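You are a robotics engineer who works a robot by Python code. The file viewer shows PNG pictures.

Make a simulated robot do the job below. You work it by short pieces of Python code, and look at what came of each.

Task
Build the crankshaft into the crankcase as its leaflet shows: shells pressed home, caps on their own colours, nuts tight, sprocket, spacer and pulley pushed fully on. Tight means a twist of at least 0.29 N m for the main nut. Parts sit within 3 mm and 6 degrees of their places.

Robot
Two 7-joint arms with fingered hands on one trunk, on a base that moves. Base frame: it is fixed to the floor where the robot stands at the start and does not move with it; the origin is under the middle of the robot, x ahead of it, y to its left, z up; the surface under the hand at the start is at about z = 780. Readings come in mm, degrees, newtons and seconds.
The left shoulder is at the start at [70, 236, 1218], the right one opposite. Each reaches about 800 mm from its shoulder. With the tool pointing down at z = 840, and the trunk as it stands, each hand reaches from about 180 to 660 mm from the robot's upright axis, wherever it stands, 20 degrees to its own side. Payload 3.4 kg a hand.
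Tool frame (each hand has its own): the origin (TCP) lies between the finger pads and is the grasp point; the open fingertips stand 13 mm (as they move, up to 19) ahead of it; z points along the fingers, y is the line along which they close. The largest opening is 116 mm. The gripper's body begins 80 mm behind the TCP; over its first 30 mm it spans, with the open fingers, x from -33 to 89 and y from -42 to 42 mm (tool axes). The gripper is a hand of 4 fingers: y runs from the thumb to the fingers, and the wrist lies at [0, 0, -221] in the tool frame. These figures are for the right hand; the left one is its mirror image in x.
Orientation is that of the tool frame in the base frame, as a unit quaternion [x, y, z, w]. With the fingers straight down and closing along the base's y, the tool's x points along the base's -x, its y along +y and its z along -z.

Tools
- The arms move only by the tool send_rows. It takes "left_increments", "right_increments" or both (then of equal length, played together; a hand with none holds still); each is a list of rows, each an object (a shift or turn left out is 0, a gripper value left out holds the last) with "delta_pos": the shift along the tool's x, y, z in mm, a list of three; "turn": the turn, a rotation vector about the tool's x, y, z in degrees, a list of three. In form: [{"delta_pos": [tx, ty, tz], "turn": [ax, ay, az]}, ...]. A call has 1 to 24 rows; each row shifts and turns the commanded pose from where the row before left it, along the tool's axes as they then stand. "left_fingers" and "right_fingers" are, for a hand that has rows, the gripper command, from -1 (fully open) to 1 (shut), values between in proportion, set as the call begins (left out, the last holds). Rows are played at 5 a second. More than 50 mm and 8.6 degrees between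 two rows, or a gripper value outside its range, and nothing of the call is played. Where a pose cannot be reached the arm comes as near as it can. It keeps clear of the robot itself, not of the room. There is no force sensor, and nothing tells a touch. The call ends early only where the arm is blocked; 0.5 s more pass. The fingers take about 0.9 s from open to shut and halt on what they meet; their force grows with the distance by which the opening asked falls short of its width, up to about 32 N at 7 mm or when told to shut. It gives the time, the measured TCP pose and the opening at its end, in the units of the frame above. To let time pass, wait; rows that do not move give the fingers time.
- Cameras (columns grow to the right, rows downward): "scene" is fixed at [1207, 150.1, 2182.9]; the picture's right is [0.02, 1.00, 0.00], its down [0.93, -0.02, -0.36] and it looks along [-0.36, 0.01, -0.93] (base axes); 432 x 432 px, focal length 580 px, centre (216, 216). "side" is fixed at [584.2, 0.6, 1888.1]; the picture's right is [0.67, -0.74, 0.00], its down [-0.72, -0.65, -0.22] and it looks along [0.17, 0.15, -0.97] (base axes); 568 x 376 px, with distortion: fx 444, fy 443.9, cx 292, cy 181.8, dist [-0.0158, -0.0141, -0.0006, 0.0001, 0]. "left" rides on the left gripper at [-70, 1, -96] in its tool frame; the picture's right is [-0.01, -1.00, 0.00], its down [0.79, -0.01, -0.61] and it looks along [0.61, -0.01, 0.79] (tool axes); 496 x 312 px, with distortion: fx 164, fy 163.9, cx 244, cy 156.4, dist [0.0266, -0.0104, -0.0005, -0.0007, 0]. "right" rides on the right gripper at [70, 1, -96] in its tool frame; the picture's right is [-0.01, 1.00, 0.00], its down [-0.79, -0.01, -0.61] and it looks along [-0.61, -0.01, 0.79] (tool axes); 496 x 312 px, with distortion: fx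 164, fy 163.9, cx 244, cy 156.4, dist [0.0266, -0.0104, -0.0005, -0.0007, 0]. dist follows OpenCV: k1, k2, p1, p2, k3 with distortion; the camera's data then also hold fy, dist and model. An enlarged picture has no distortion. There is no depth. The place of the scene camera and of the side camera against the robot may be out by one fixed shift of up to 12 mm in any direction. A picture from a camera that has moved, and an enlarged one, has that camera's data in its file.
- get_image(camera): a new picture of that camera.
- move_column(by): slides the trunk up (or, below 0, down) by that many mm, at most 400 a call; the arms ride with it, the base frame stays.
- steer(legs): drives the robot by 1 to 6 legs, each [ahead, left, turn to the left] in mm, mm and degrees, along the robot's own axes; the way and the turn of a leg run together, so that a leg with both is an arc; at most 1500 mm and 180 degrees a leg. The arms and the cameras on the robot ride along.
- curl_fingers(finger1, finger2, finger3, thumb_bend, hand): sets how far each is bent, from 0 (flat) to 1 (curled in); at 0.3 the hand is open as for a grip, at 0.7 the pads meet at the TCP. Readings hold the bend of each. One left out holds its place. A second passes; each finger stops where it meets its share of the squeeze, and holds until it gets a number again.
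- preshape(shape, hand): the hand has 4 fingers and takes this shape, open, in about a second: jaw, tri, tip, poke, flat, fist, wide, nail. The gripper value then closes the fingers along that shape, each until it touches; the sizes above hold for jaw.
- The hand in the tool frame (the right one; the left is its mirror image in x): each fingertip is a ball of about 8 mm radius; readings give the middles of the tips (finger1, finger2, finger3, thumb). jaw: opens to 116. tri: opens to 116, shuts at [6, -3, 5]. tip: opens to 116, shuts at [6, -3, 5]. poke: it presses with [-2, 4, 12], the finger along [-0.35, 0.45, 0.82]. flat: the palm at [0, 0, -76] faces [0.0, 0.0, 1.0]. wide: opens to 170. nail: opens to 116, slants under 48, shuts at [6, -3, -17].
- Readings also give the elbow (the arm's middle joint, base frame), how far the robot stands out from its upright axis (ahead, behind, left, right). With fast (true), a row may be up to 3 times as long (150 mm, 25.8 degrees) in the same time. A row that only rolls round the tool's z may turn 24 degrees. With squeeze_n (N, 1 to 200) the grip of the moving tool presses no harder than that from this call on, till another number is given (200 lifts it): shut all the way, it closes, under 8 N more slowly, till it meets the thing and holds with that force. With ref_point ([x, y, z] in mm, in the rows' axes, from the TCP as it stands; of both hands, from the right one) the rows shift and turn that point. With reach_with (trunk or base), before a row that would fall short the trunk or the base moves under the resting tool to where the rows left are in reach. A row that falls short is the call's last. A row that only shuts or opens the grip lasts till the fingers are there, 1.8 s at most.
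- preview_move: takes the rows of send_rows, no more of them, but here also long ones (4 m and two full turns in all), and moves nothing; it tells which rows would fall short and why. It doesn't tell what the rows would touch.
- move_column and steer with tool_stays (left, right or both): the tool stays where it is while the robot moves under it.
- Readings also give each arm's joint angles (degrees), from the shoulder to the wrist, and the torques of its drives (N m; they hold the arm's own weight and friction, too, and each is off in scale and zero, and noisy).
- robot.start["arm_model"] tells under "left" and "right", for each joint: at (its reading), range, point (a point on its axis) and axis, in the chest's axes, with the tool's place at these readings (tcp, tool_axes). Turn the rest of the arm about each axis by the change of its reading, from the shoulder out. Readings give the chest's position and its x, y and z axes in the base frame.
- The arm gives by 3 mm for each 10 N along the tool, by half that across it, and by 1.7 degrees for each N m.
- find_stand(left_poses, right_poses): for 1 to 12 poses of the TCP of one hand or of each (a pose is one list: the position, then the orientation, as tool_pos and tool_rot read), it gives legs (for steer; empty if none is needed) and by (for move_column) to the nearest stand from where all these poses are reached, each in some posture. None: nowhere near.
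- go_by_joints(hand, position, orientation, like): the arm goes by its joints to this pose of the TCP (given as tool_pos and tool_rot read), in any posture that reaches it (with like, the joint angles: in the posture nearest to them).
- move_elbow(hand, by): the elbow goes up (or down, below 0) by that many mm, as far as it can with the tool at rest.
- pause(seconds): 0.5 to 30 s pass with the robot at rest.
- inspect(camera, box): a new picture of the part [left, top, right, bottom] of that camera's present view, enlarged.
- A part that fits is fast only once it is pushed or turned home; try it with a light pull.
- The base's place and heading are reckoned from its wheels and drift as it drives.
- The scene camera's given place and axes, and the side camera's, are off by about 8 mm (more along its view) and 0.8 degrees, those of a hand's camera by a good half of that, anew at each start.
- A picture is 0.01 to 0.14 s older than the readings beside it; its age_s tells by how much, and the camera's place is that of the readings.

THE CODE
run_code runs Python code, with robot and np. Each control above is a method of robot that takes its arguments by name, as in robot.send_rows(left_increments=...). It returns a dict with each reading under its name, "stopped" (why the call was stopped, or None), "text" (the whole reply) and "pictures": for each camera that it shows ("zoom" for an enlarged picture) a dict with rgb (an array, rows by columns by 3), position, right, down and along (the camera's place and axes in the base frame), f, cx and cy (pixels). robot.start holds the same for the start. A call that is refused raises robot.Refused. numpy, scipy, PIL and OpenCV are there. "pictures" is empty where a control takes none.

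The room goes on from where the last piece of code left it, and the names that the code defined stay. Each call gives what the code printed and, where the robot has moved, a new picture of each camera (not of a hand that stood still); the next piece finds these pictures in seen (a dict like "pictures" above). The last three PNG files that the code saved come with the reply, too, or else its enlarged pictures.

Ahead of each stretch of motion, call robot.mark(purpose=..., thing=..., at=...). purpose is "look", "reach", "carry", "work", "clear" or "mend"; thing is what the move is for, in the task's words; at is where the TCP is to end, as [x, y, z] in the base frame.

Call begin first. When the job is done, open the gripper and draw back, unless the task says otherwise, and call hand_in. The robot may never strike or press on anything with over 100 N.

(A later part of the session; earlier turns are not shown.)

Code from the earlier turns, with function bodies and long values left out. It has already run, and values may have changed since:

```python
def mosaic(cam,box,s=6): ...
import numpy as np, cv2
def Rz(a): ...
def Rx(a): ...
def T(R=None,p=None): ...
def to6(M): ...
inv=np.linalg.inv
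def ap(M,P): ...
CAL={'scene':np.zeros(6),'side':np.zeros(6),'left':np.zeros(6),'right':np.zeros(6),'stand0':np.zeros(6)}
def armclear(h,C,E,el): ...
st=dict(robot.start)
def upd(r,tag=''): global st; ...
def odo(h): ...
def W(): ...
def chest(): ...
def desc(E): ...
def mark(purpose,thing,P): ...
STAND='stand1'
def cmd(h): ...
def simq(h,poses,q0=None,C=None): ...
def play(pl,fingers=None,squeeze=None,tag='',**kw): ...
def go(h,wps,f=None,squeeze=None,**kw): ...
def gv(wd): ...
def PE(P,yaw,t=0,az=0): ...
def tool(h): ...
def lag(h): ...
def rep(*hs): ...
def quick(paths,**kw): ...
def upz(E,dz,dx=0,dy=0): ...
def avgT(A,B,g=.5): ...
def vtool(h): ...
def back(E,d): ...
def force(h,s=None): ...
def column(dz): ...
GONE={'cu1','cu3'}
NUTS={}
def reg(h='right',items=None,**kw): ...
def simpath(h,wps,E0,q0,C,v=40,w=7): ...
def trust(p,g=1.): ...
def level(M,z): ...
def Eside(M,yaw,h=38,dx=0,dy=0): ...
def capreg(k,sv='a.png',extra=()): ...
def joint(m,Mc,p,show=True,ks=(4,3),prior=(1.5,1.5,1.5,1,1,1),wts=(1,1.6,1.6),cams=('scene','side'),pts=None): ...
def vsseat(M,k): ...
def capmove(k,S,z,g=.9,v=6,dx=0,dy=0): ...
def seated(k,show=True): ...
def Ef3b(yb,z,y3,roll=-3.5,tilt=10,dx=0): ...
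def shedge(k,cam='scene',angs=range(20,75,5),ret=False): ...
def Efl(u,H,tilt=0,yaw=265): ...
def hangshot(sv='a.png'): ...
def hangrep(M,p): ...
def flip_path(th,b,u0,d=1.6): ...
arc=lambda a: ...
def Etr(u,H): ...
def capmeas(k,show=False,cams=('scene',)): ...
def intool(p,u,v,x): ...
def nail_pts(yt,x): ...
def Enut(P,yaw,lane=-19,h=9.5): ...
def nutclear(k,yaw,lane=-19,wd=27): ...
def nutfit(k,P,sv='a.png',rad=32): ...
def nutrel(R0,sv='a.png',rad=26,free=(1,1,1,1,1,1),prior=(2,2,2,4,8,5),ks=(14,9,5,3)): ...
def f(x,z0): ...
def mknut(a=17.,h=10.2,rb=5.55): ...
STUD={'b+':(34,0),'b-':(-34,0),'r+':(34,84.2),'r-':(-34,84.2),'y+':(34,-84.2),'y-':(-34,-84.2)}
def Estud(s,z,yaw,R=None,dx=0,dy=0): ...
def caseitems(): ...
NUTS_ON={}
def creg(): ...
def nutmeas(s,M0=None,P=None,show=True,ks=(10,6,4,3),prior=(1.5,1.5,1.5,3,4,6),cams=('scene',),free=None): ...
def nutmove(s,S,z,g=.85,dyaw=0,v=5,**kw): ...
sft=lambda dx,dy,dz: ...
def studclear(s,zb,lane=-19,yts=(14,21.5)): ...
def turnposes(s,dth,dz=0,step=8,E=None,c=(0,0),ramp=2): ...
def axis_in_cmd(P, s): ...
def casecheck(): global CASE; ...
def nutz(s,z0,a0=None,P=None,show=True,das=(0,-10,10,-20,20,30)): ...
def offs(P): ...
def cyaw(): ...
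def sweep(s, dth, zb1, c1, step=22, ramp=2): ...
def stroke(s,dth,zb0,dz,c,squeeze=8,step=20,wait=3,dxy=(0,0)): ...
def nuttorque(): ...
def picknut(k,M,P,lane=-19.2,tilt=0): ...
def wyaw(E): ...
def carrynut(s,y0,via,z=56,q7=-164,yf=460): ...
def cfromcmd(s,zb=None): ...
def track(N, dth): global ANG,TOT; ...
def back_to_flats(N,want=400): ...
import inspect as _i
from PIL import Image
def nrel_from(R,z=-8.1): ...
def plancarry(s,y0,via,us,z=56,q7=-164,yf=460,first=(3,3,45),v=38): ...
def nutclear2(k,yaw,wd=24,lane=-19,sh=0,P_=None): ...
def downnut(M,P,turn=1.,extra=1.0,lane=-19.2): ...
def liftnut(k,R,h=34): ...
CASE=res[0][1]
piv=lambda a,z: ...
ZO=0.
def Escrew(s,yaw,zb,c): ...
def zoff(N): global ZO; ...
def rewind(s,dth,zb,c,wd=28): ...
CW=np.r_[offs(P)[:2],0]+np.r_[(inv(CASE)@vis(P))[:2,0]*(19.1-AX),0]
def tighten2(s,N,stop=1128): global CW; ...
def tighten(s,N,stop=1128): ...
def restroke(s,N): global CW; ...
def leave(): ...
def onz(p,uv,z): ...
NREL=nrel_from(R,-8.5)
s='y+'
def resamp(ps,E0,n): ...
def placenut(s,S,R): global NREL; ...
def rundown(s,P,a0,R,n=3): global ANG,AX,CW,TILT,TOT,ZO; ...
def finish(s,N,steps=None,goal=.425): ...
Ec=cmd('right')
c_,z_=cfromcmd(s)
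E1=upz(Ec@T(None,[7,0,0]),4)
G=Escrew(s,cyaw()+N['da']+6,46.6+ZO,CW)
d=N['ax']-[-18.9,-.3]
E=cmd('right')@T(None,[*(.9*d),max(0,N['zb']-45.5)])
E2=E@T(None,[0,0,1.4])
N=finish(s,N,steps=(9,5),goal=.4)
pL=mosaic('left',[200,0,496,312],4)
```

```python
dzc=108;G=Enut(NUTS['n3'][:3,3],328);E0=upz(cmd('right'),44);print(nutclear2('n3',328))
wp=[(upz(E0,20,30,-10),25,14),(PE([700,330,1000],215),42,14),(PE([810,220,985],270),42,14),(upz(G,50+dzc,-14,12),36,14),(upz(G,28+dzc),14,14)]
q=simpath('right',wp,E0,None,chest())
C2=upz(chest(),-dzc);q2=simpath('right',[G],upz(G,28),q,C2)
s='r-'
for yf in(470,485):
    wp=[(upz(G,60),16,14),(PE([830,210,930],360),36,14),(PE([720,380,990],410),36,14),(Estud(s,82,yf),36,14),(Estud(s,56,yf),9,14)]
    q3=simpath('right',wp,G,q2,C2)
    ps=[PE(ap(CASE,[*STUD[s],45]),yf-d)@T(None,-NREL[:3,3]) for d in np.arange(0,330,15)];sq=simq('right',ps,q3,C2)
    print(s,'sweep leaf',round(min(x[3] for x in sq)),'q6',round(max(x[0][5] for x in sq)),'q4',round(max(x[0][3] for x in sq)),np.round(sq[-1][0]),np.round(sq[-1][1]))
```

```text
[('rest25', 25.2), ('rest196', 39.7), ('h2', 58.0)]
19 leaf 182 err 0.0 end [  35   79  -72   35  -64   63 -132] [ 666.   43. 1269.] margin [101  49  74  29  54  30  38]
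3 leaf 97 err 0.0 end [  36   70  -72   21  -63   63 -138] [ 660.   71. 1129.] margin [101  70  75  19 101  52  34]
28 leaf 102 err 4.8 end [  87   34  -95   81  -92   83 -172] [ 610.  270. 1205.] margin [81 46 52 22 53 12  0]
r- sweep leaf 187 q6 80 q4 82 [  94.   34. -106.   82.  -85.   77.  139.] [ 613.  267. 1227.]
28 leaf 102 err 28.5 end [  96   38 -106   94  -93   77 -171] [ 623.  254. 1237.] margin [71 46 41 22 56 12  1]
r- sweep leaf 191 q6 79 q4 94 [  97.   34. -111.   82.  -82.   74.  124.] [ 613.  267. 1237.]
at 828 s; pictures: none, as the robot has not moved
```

```python
ps=leave();E0=ps[-1]
r=play({'right':ps},{'right':gv(25)},5)
mark('reach','main nut',G[:3,3])
pl=quick({'right':[(upz(E0,20,30,-10),25,14),(PE([700,330,1000],215),42,14),(PE([810,220,985],270),42,14),(upz(G,50+dzc,-14,12),36,14),(upz(G,30+dzc),14,14)]})
r=play(pl,fast=True);rep('right');assert not r.get('stopped') and np.linalg.norm(tool('right')[:3,3]-upz(G,30+dzc)[:3,3])<8
print('leaf after',armclear('right',upz(chest(),-dzc),upz(tool('right'),-dzc),ap(inv(chest()),ap(W(),st['right_elbow']))))
column(-dzc);rep('right');casecheck()
P=reg(ks=(18,10,6,4,3));M=nutfit('n3',P,rad=30)
```

```text
right 19 rows; min leaf 184 max err 0.0 end [  35   80  -73   36  -63   62 -132] [ 667.   41. 1272.] margin [101  49  74  28  54  30  38]
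right [935.19  90.22 921.82] yaw 327.8 tilt 0.2 az 106 w 25.2 q [  35   82  -75   40  -61   61 -131] elbow [ 666.   38. 1282.] leaf 238 lag [-3.7  -0.48 -1.32  0.12  0.1   0.22] t 834.7 cz 1327.6
leaf after 135.8331324306543
right [935.32  89.82 814.06] yaw 327.8 tilt 0.1 az 102 w 25.2 q [  36   83  -76   40  -61   61 -131] elbow [ 666.   34. 1172.] leaf 134 lag [-2.61 -0.21 -0.93  0.03  0.06  0.1 ] t 836.8 cz 1219.6
case moved [-0.07 -0.    0.02]
shot [ 0.38  0.66 -2.65 -1.48  0.13 -0.69] 85 0.29 pegs ['h1', 'h3'] [ 0.6  1.2 -0.2 -0.3]
[936.08  89.79 816.7 ] yaw 328.5 tilt 1.4 az -23 | read [935.32  89.82 814.06] yaw 327.8 tilt 0.1 az 102 | cmd [936.88  91.92 813.12] yaw 327.9 tilt 0.1 az 120
nut change [ 0.2  0.1  0.   0.   0.  -1. ] in tool [-15.2  -1.3  26.6   1.3  -0.6  31.3]
at 837 s; pictures: scene, right, left, side, a.png
```

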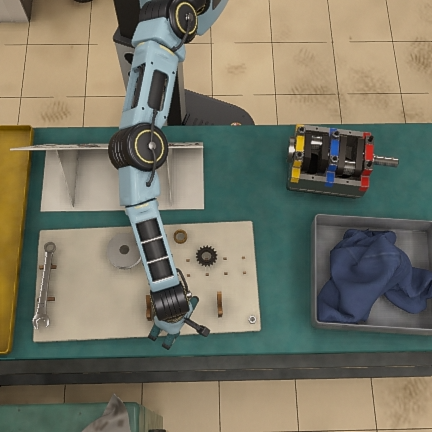

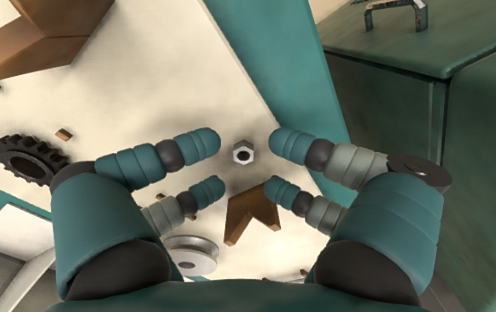

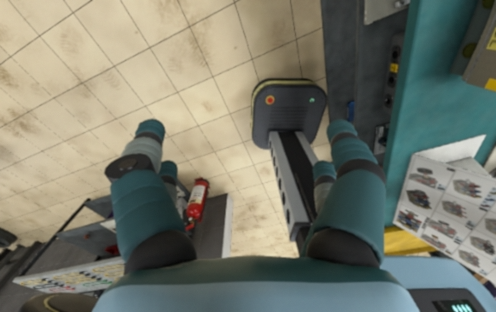

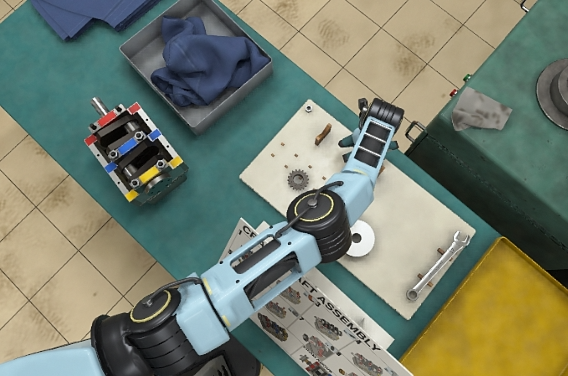

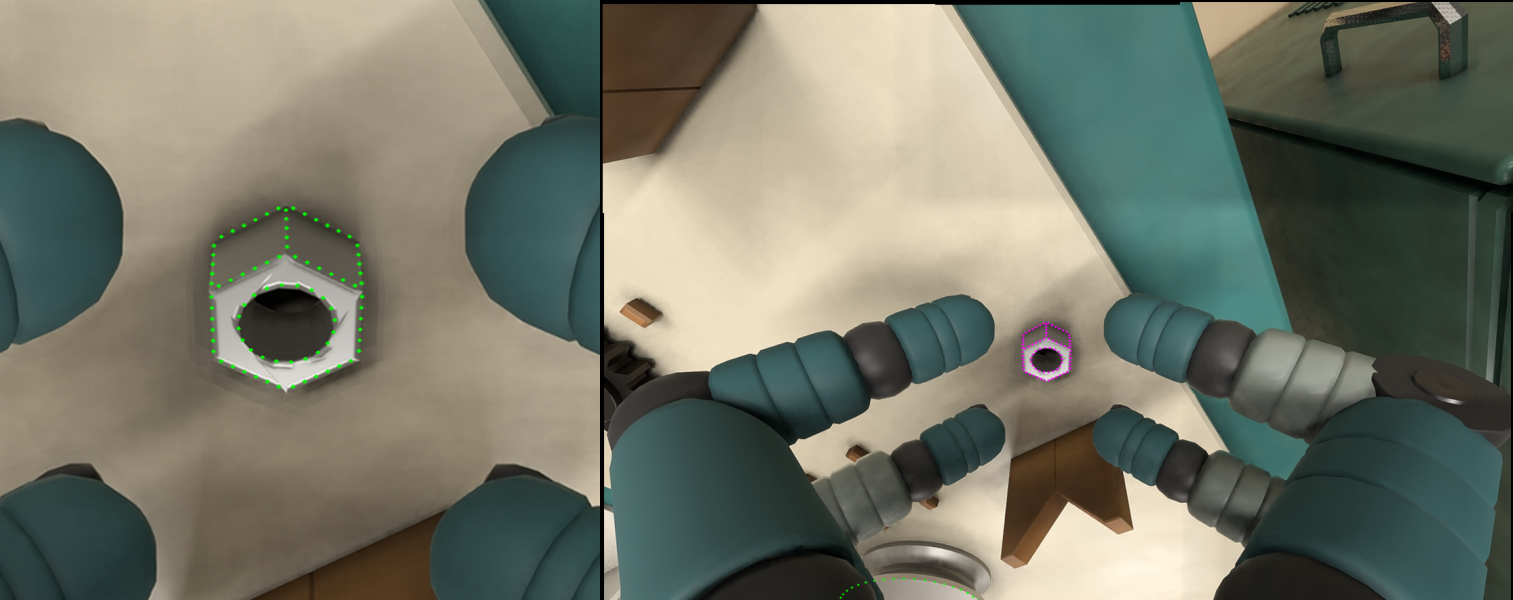

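```python
def nutin(k,sv=None):
    E=tool('right');R0=inv(E)@NUTS[k];q,R=nutrel(R0,sv,prior=(4,4,.5,1,1,5),free=(1,1,0,0,0,1),rad=26,ks=(24,14,9,5,3));return R
R=nutin('n3');d=R[:3,3]-[-19.2,-.2,-8.3];print(d)
E=cmd('right');go('right',[(E@T(None,[d[0]*.9,d[1]*.9,d[2]-20]),7),(E@T(None,[d[0]*.9,d[1]*.9,d[2]-11]),5)],sm=.6);rep('right');R=nutin('n3','a.png')
```

```text
nut in tool [-13.8  -0.9  24. ] axis [ 0. -0. -1.] n 52
[ 5.4  -0.7  32.34]
right [936.62  94.34 792.13] yaw 327.8 tilt 0.2 az 119 w 25.2 q [  35   77  -75   32  -61   61 -134] elbow [ 666.   49. 1151.] leaf 117 lag [-2.96 -0.86 -0.34  0.12  0.07  0.11] t 838.5 cz 1219.6
nut in tool [-18.5   0.9   2.1] axis [ 0. -0. -1.] n 47
at 838 s; pictures: scene, right, side, a.png
```

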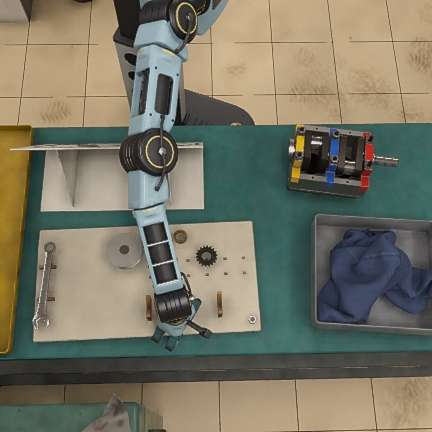

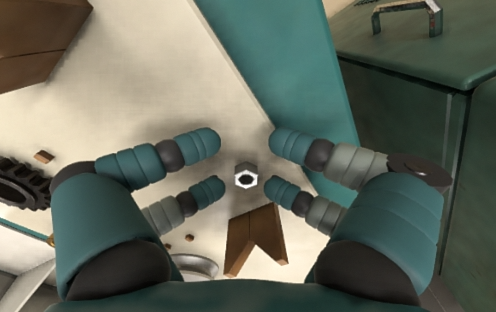

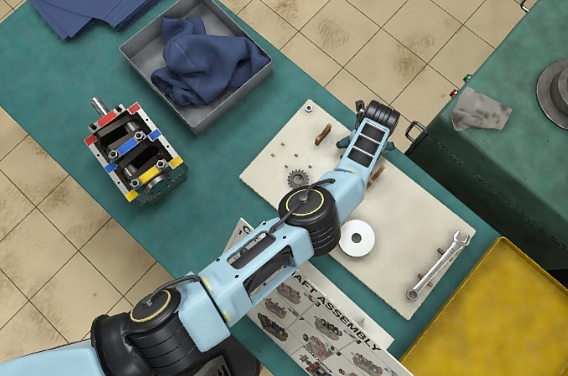

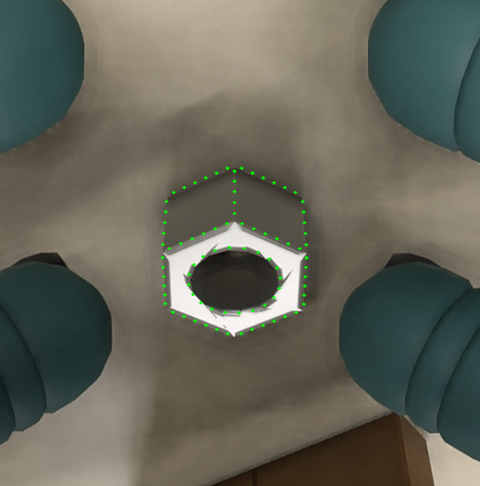

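```python
def lastdown(R,extra=1.):
    d=R[:3,3]-[-19.2,-.2,-8.3];l0=np.array(lag('right'));f0=force('right');E=cmd('right');G=E@T(None,[d[0]*.8,d[1]*.8,d[2]+extra])
    go('right',[(back(G,4),5),(G,2.5)],sm=.6)
    R0=T(None,[-19.2,-.2,-8.2])@T(Rz(90))@T(Rx(180));q,R=nutrel(R0,'a.png',prior=(1.5,2,.5,1,1,5),free=(1,1,0,0,0,1),rad=26)
    print('force',(force('right')-f0).round(1),force('right').round(1),'lag',(np.array(lag('right'))-l0).round(1),desc(tool('right')));return R
R=lastdown(R,1.3)
```

```text
nut in tool [-18.7   0.   -8.2] axis [ 0. -0. -1.] n 47
force [ 1.9  0.   1.1 -0.2 -0.4  0. ] [ 1.1  0.4  2.1 -0.  -0.1  0. ] lag [-0.7 -0.7 -1.1 -0.  -0.   0. ] [936.7   94.15 781.55] yaw 327.8 tilt 0.2 az 118
at 840 s; pictures: scene, right, side, a.png
```

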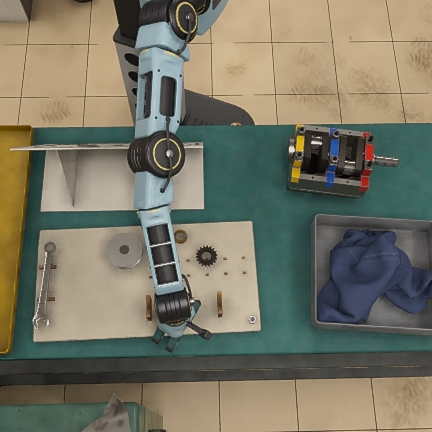

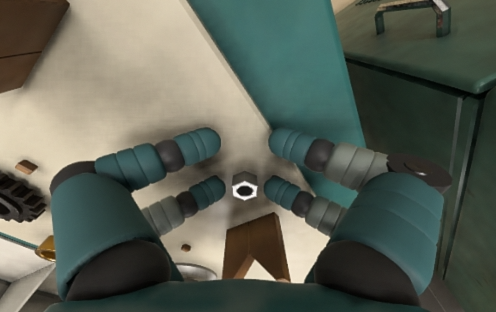

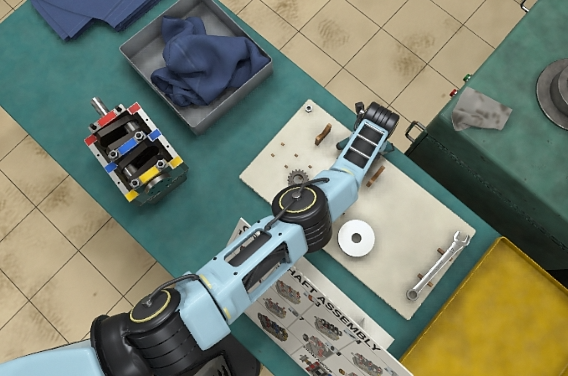

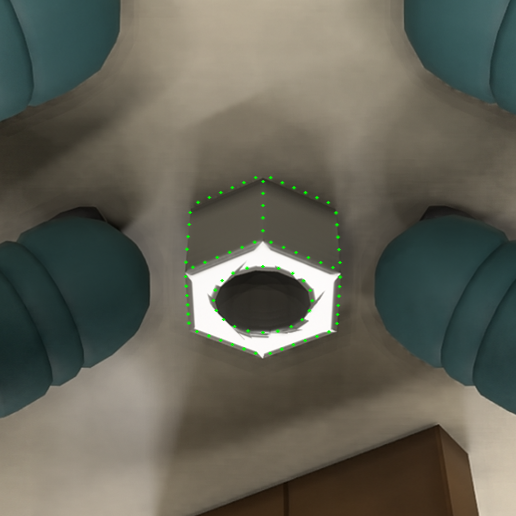

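```python
def liftnut(k,R,h=34,press=0.):
    E=cmd('right')@T(None,[0,0,press]);play({'right':[E]*3},{'right':1},5);play({'right':[E]});print(st['right_fingertips'],force('right').round(1))
    assert st['right_fingertips'][1][1]-st['right_fingertips'][2][1]<33.5
    GONE.add(k);Ec=cmd('right');go('right',[upz(Ec,h)],v=8,sm=.6)
    q,R=nutrel(R,'a.png',prior=(.6,2,.6,4,8,5),rad=22);print(st['right_fingertips']);return R
s='r-';mark('carry','main nut',Estud(s,40,455)[:3,3])
E=cmd('right')@T(None,[0,0,.8]);play({'right':[E]*8},{'right':1},5);print(st['right_fingertips'],force('right').round(1))
assert st['right_fingertips'][1][1]-st['right_fingertips'][2][1]<33.5
GONE.add('n3');go('right',[upz(cmd('right'),48)],v=8,sm=.6)
q,R=nutrel(R,'a.png',prior=(.6,2,.6,4,8,5),rad=22);print(st['right_fingertips']);NREL=nrel_from(R,-8.4);print(NREL[:3,3]);rep('right')
pl,ok=plancarry(s,328,[[880,150,885],[800,270,945],[680,430,1000]],[.12,.35,.68],first=(-6,4,14),yf=455,v=34,z=60,q7=-160)
```

```text
[[19.3, 7.2, -18.6], [-18.9, 15.6, -18.1], [-18.8, -14.2, -17.8], [19.6, -5.4, -18.6]] [-0.2 -0.6  1.3 -0.   0.   0. ]
nut in tool [-19.9  -0.1  -8.2] axis [-0.07 -0.01 -1.  ] n 50
[[19.3, 7.2, -18.6], [-18.9, 15.6, -18.1], [-18.8, -14.2, -17.8], [19.6, -5.4, -18.6]]
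[-20.02  -0.08  -8.4 ]
right [938.2   95.32 827.58] yaw 327.8 tilt 0.1 az 74 w 2.6 q [  37   84  -74   41  -64   63 -129] elbow [ 668.   32. 1177.] leaf 139 lag [-1.88 -0.94 -0.29 -0.02  0.09  0.13] t 843.9 cz 1219.6
yaw 451 26 rows leaf 114 err 0.0 q7 [-128, -122, -120, -120, -122, -125, -129, -135, -140, -146, -152, -159, -159] q6 [63, 62, 64, 69, 77, 84, 92, 99, 102, 103, 102, 101, 99] [  68.   28.  -65.   77. -112.   99. -160.] [ 590.  276. 1136.]
 sweep leaf 109 err 0.0 [  46.   14.  -30.   80. -146.  115.  141.] [ 531.  268. 1051.]
at 844 s; pictures: scene, right, side, a.png
```

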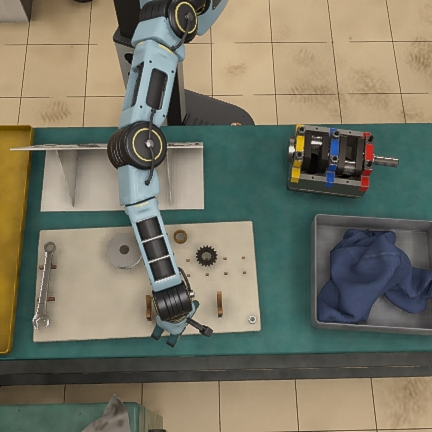

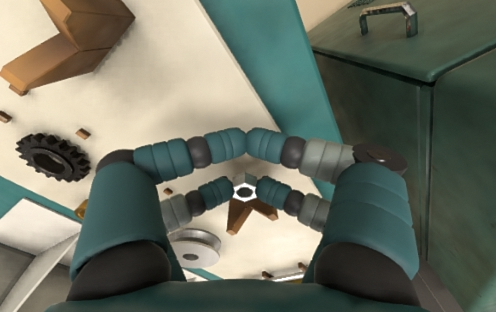

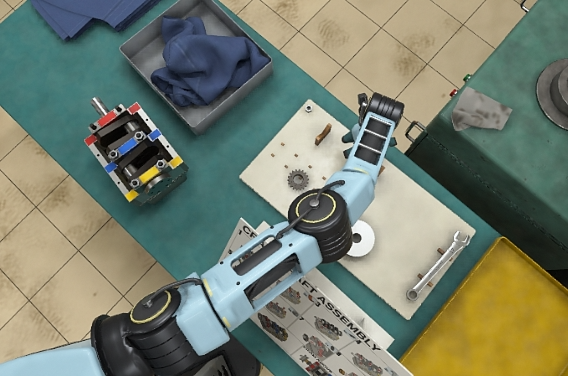

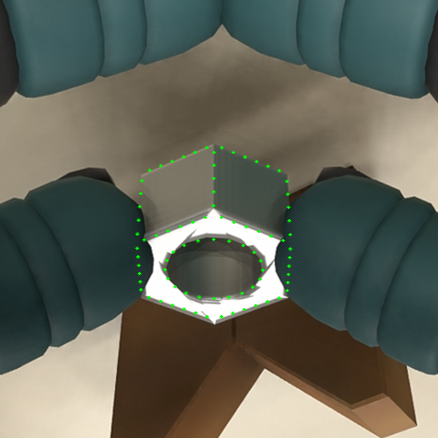

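```python
pl,ok=plancarry(s,328,[[880,150,885],[800,270,945],[680,430,1000]],[.12,.35,.68],first=(-6,4,14),yf=455,v=36,z=61,q7=-165);assert ok
pl={'right':resamp(pl['right'],cmd('right'),24)}
play(pl,fast=True);rep('right')
E=cmd('right');ps=[PE(ap(CASE,[*STUD[s],45]),wyaw(E)-d)@T(None,-NREL[:3,3]) for d in np.arange(0,325,15)];s2=simq('right',ps)
print(' sweep leaf',round(min(x[3] for x in s2)),np.round(s2[-1][0]),np.round(s2[-1][1]))
if max(x[0][5] for x in s2)>108: r=upd(robot.move_elbow(hand='right',by=65),'elbow');rep('right')
S,R,P=nutmeas(s)
```

```text
yaw 456 24 rows leaf 114 err 0.0 q7 [-128, -122, -121, -122, -125, -129, -135, -142, -148, -156, -164, -164] q6 [63, 62, 64, 71, 79, 88, 97, 102, 103, 102, 101, 99] [  68.   28.  -65.   77. -112.   99. -165.] [ 591.  275. 1137.]
 sweep leaf 109 err 0.0 [  46.   15.  -30.   81. -146.  115.  136.] [ 533.  267. 1052.]
right [507.02 565.39 952.79] yaw 96.0 tilt 0.1 az -51 w 2.6 q [  71   30  -70   79 -108   97 -163] elbow [ 599.  275. 1147.] leaf 145 lag [-1.24  0.1  -0.1   0.12 -0.08  0.44] t 849.4 cz 1219.0
 sweep leaf 103 [  47.   17.  -33.   81. -142.  114.  138.] [ 541.  266. 1055.]
right [506.28 567.24 953.15] yaw 95.9 tilt 0.2 az -29 w 2.6 q [  90   32  -97   79  -89   83 -161] elbow [ 605.  279. 1213.] leaf 187 lag [-0.71  2.02 -0.47  0.09 -0.13  0.45] t 850.6 cz 1215.6
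nut vs stud [ 0.2   2.79 62.7 ] axis [0.9 1. ] ang 104.4 | in tool [-19.4  -0.   -8.7] [-1.5  0.4] [59, 18] F [-0.01  1.06  0.46  0.23  0.11 -0.03] q7 -161.0
at 851 s; pictures: scene, right, side, a.png
```

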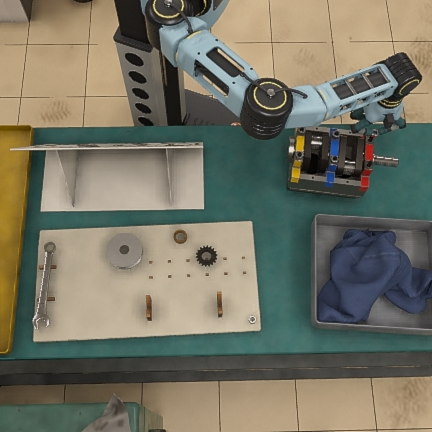

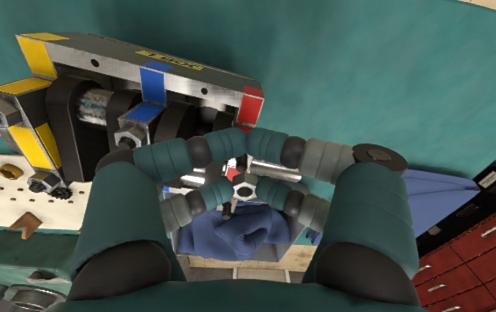

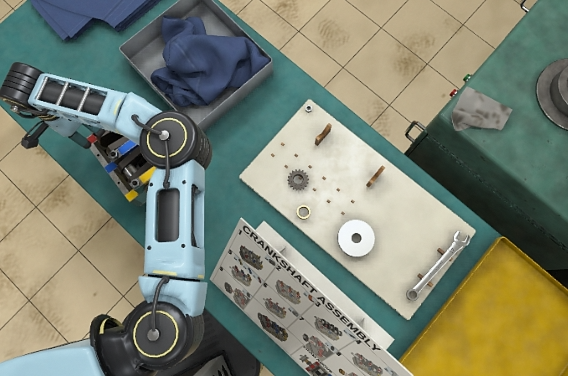

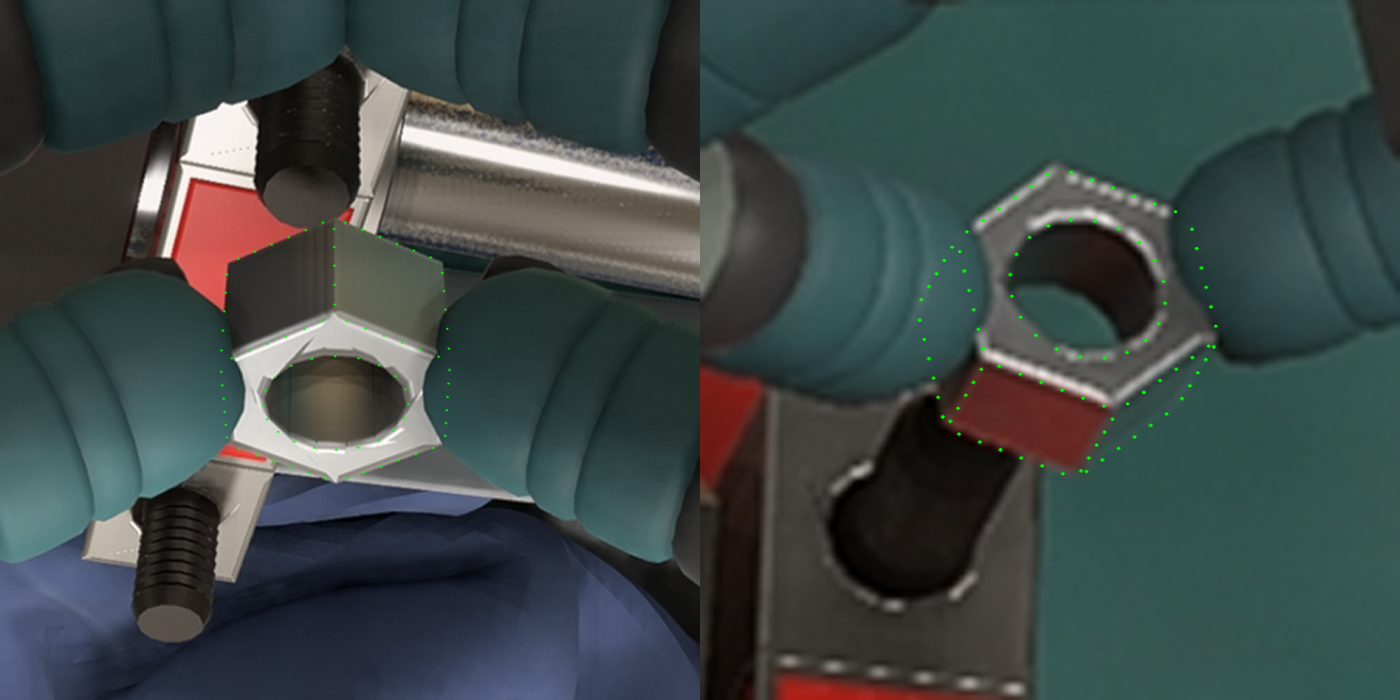

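```python
S,R,P=placenut(s,S,R)
```

```text
nut vs stud [ 0.27  0.25 52.37] axis [1.2 0.8] ang 104.6 | in tool [-19.4   0.   -8.7] [-1.5  0.2] [63, 25] F [ 0.26 -0.16  0.68 -0.03  0.05 -0.04] q7 -160.7
nut vs stud [-0.73  0.39 46.18] axis [1.2 1. ] ang 104.7 | in tool [-19.4   0.   -8.6] [-1.5  0.3] [62, 31] F [ 0.3   0.57  0.35  0.08 -0.02 -0.01] q7 -160.6
nut vs stud [-0.46  0.46 40.09] axis [ 0.8 -1. ] ang 103.4 | in tool [-19.4   0.1  -9.3] [-0.7 -1.6] [60, 37] F [-0.02 -1.06  2.11 -0.05  0.09  0.01] q7 -160.8
at 854 s; pictures: scene, right, side, a.png
```

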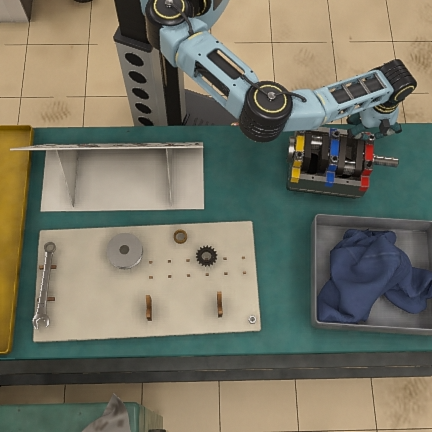

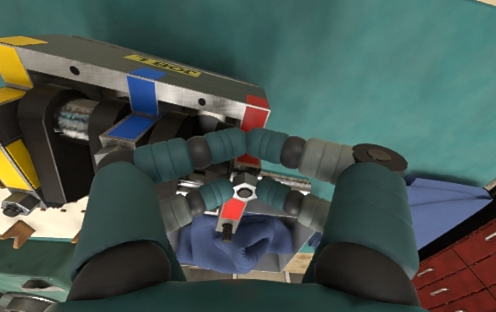

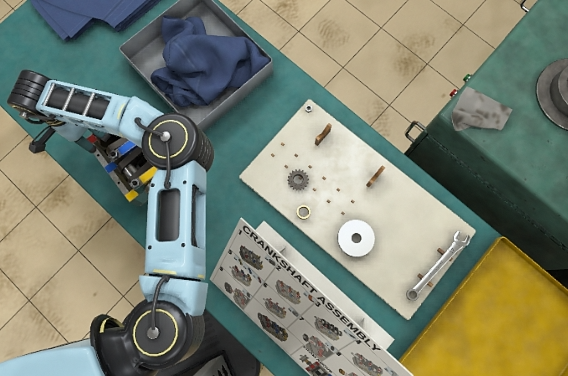

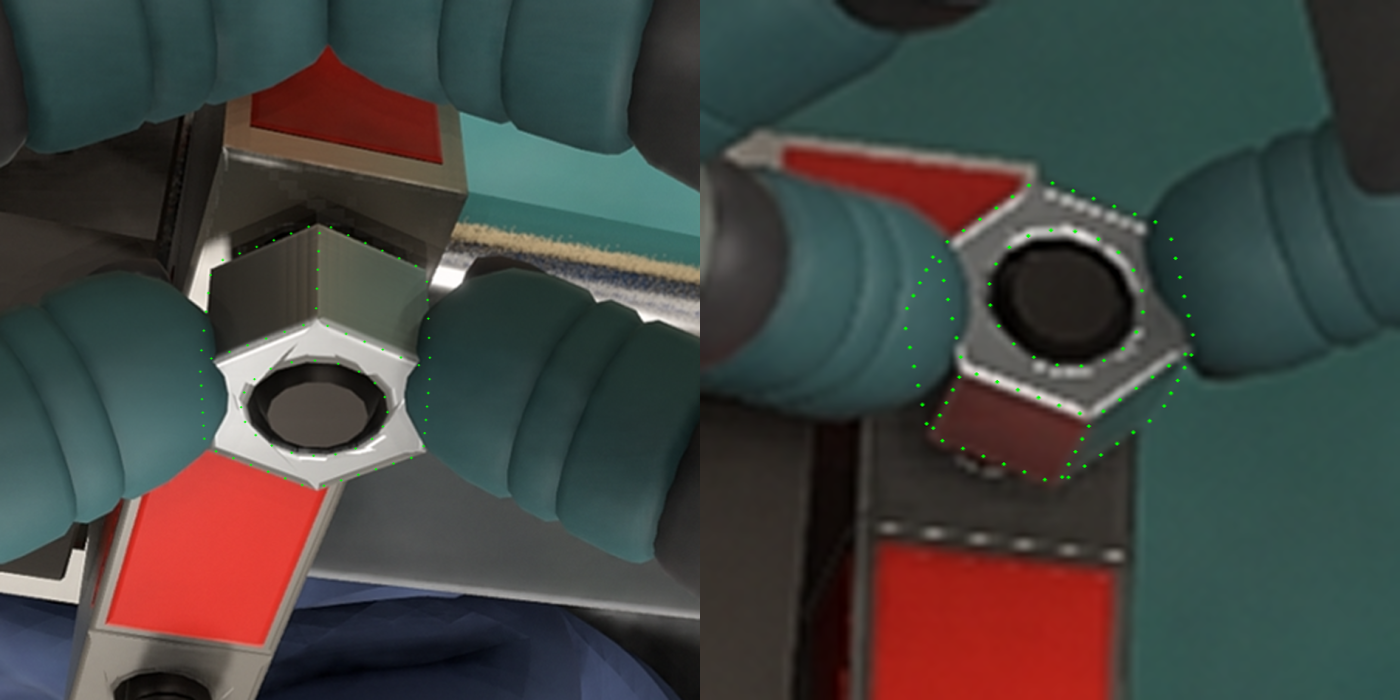

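```python
N=rundown(s,P,103.4,R)
```

```text
c [ 0.  -3.6  0. ] -1.5
nut z 38.71 ang 21.8 vs hand 2.2 (hand 139.5) n 53 24 tip shift [-0.9 -0.9] | ball z [49.  48.4] | axis in tool [-21.6  -0.4] F [ 3.72  1.22 -0.05  0.26 -0.33  0.08] q7 164.8 t7 0.16
   total 322  expected z 38.96
nut z 38.95 ang 23.0 vs hand 0.9 (hand 82.1) n 61 22 tip shift [ 0.1 -0.1] | ball z [47.6 47.5] | axis in tool [-19.   -0.2] F [ 0.53  0.86  0.45  0.3  -0.08  0.01] q7 -140.9 t7 0.09
nut z 37.73 ang 18.8 vs hand 3.0 (hand 135.8) n 48 24 tip shift [-0.9 -0.4] | ball z [46.5 46.1] | axis in tool [-20.5  -0.7] F [ 2.83 -1.1  -0.14 -0.13 -0.14  0.07] q7 166.0 t7 0.15
   total 625  expected z 37.70
right [509.09 554.26 928.37] yaw 127.5 tilt 2.9 az -142 w 3.4 q [ 86  34 -97  79 -89  81 166] elbow [ 611.  276. 1204.] leaf 181 lag [-1.91  2.2  -0.93  0.01 -0.1   0.41] t 871.3 cz 1221.6
nut z 37.74 ang 19.7 vs hand 0.2 (hand 79.5) n 61 23 tip shift [ 1.1 -0.6] | ball z [47.2 45.9] | axis in tool [-18.4   1.4] F [-0.74 -0.92  0.61 -0.15  0.22 -0.03] q7 -137.9 t7 0.05
nut z 36.63 ang 49.7 vs hand -27.0 (hand 136.6) n 51 22 tip shift [-0.   0.2] | ball z [46.3 45.4] | axis in tool [-22.5  -0.3] F [-3.94 -1.   -3.36 -0.26 -0.06  0.03] q7 165.8 t7 0.11
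   total 894  expected z 36.58
right [507.42 552.6  927.35] yaw 127.7 tilt 2.9 az -139 w 3.2 q [ 86  34 -97  79 -88  81 166] elbow [ 611.  271. 1203.] leaf 178 lag [ 0.86  1.52  0.52  0.13 -0.11  0.33] t 881.4 cz 1219.7
at 881 s; pictures: scene, right, side, a.png
```

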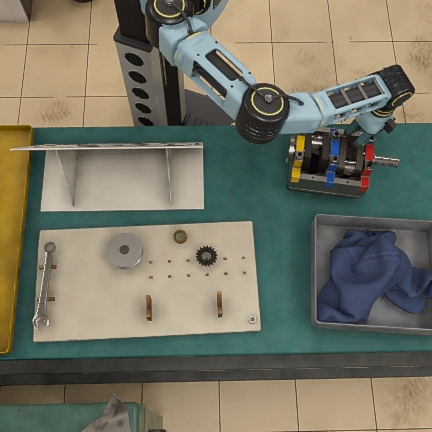

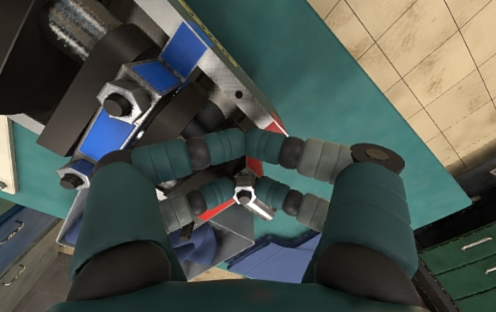

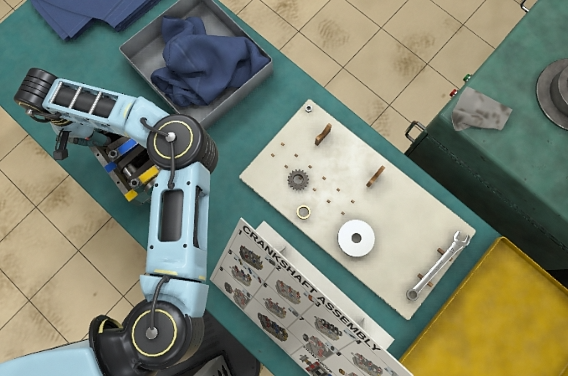

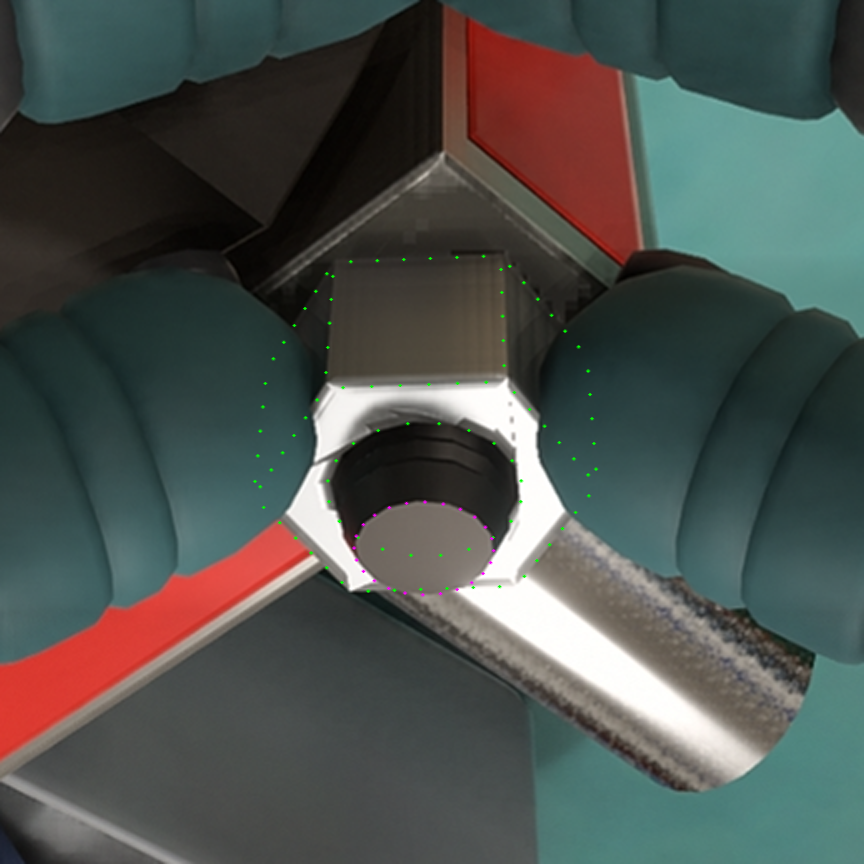

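```python
casecheck();print(CW,ZO);CW=CW+[.8,1.5,0]
r=rewind(s,back_to_flats(N,334),46.6,CW);assert not r.get('stopped')
N=nutz(s,N['z']);zoff(N);rep('right')
```

```text
case moved [-0.04  0.82 -0.3 ]
[ 0.19 -2.91  0.  ] -1.534292880380228
nut z 36.64 ang 49.6 vs hand -0.2 (hand 49.8) n 58 23 tip shift [0.7 0.4] | ball z [46.  45.9] | axis in tool [-18.2  -0.3] F [ 1.2   0.94  0.87  0.33 -0.24 -0.04] q7 -109.9 t7 0.03
right [512.17 582.46 929.71] yaw 40.9 tilt 3.2 az 132 w 28.0 q [  85   31  -95   74  -91   79 -110] elbow [ 601.  280. 1196.] leaf 179 lag [ 1.1  -1.13 -1.05  0.05  0.2   0.16] t 885.9 cz 1221.4
at 886 s; pictures: scene, right, side, a.png
```

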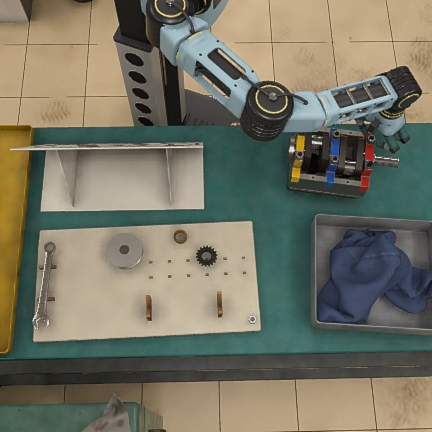

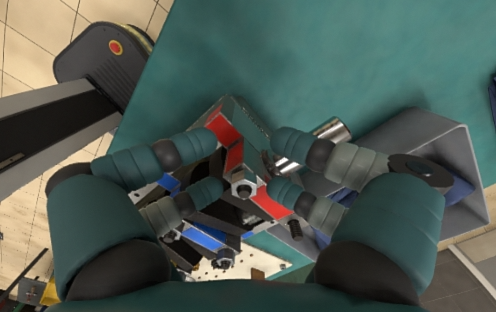

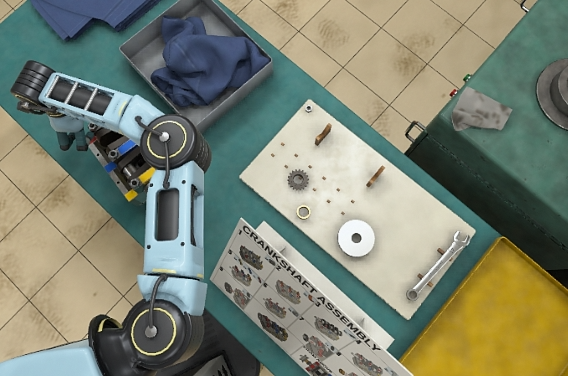

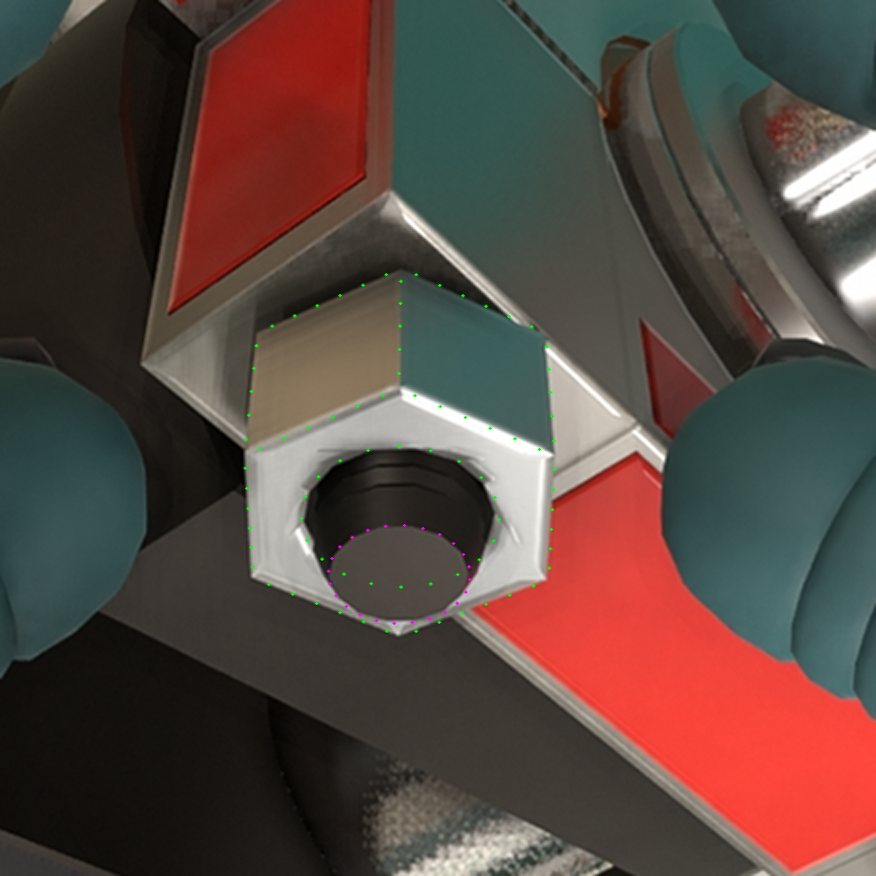

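```python
def finish(s,N,steps=None,goal=.425):
    t=nuttorque()
    for it in range(9):
        dth=steps[it] if steps else (16 if t<.13 else 10 if t<.25 else 7 if t<.33 else 5)
        if st['right_joint angles'][6]+dth>171: print('wrist at its end');break
        c=axis_in_cmd(N['P'],s);fz=force('right')[2];dz=-np.clip((4-fz)/2.5,0,1.2)
        d=N['ax']-[-18.9,-.4];E=cmd('right');sh=T(None,E[:3,:3]@np.r_[np.clip(.5*d,-.8,.8),0]*[1,1,0])
        a_=N['a'];play({'right':[sh@e for e in turnposes(s,dth,dz,step=8,c=c,ramp=1)]});N=nutz(s,35.8);track(N,dth);t=nuttorque();adv=(a_-N['a']+20)%60-20;print('   T %.2f adv %.1f'%(t,adv))
        if t>goal or abs(N['da'])>15 or N['zb']>47 or (steps and it==len(steps)-1): break
    return N
N=tighten2(s,N,1130);casecheck();rep('right')
```

```text
nut z 35.89 ang 27.9 vs hand 2.2 (hand -154.4) n 20 11 tip shift [0. 0.] | ball z [45.1 45.7] | axis in tool [-19.4  -1. ] F [-2.48  0.21 -1.48  0.17  0.18  0.11] q7 96.0 t7 0.19
   total 1096  expected z 35.74
   T 0.11
nut z 35.42 ang 13.1 vs hand 2.8 (hand -169.7) n 16 13 tip shift [-0.1 -0.5] | ball z [45.2 45.8] | axis in tool [-19.8  -1. ] F [-4.39 -1.64 -0.21  0.06  0.31  0.19] q7 111.5 t7 0.27
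   total 1110  expected z 35.67
   T 0.16 adv 14.8
nut z 35.83 ang 11.7 vs hand 11.5 (hand -179.8) n 25 12 tip shift [0.3 0.1] | ball z [44.6 45.4] | axis in tool [-19.3  -0.9] F [-2.01  0.42  4.36  0.01 -0.24  0.33] q7 121.6 t7 0.41
   total 1112  expected z 35.67
   T 0.33 adv 1.4
nut z 35.87 ang 7.9 vs hand 12.8 (hand 175.1) n 21 12 tip shift [ 0.2 -0.6] | ball z [43.6 42.6] | axis in tool [-18.2  -0.9] F [-3.25  0.25  4.08  0.    0.16  0.39] q7 126.7 t7 0.47
   total 1116  expected z 35.65
   T 0.39 adv 3.8
nut z 35.82 ang 5.2 vs hand 14.9 (hand 170.3) n 25 14 tip shift [ 0.1 -0.6] | ball z [45.  43.9] | axis in tool [-19.9  -0.6] F [-1.62 -0.84  3.63 -0.13 -0.02  0.41] q7 131.4 t7 0.49
   total 1118  expected z 35.64
   T 0.39 adv 2.7
nut z 35.87 ang 6.8 vs hand 21.5 (hand 165.3) n 23 13 tip shift [ 0.3 -0.4] | ball z [43.8 43.9] | axis in tool [-22.9  -0.7] F [-10.45  -1.1    1.21  -0.35   0.38   0.01] q7 137.2 t7 0.08
   total 1117  expected z 35.65
   T -0.01 adv -1.6
case moved [-0.38  1.32 -0.86]
right [516.33 546.79 926.27] yaw 155.8 tilt 2.6 az -110 w 3.2 q [ 87  34 -98  79 -89  82 137] elbow [ 612.  268. 1201.] leaf 175 lag [ 3.89  1.71 -2.82  0.2  -0.45 -0.02] t 898.2 cz 1217.7
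at 898 s; pictures: scene, right, side, a.png
```

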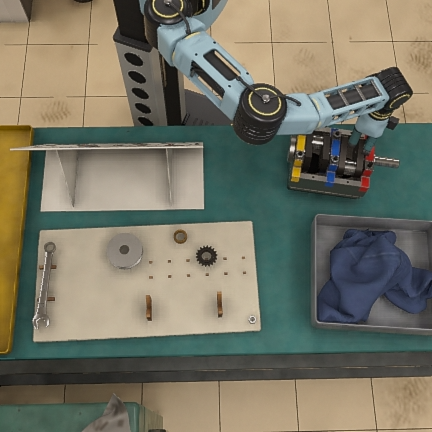

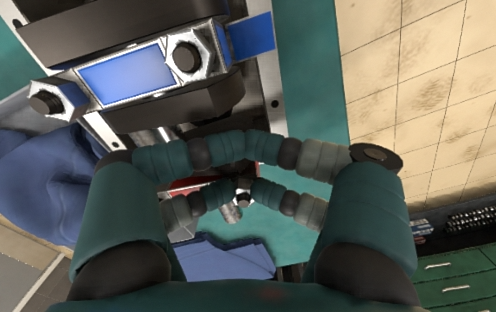

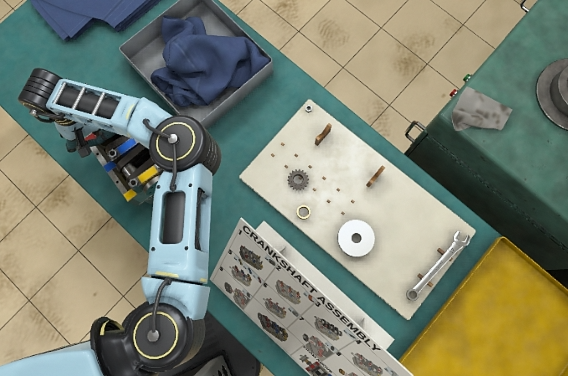

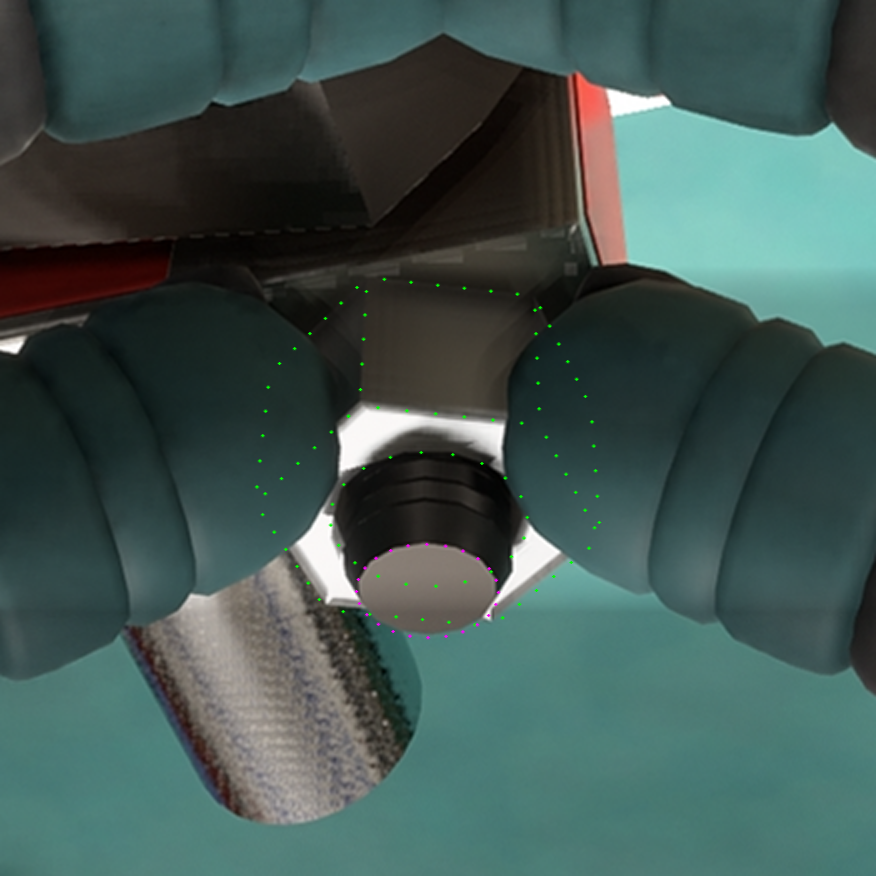

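```python
mark('mend','main nut',cmd('right')[:3,3]);N=nutz(s,35.8,a0=6.5,show=False)
Ec=cmd('right');c_,z_=cfromcmd(s);print(c_,z_,CW,ZO)
E1=upz(Ec@T(None,[3,0,0]),4);E2=upz(E1,4)
G=Escrew(s,cyaw()+N['da']+3,46.4+ZO,CW);print(to6(inv(E2)@G).round(1))
play({'right':[E1,E2,E2,avgT(E2,upz(G,4),.5),upz(G,3.5),upz(G,1.5),G]},{'right':gv(28)},fast=True);casecheck();N=nutz(s,35.7,a0=6.5);zoff(N);rep('right')
```

```text
nut z 35.89 ang 7.4 vs hand 21.8 (hand 165.7) n 21 12 tip shift [ 0.2 -0. ] | ball z [44.7 44.7] | axis in tool [-23.9  -0.8] F [-10.45  -1.1    1.21  -0.35   0.38   0.01] q7 137.2 t7 0.08
[ 1.   -1.58  0.  ] 39.710118151744425 [ 0.74 -1.18  0.  ] -1.2092334912181144
[ -5.2  -8.3   2.4   1.3  -0.  -24.7]
case moved [-0.19  0.6  -0.3 ]
nut z 35.57 ang 7.1 vs hand -3.5 (hand -169.4) n 45 13 tip shift [ 0.3 -0.1] | ball z [47.3 47.3] | axis in tool [-20.9  -0.6] F [ 1.13  0.07  1.31  0.07 -0.26  0.01] q7 111.8 t7 0.09
right [527.32 547.99 931.29] yaw 180.4 tilt 2.9 az -90 w 28.5 q [ 88  35 -98  78 -89  83 112] elbow [ 614.  266. 1205.] leaf 178 lag [ 0.14  0.54 -2.55 -0.02 -0.14  0.19] t 900.0 cz 1216.3
at 900 s; pictures: scene, right, side, a.png
```

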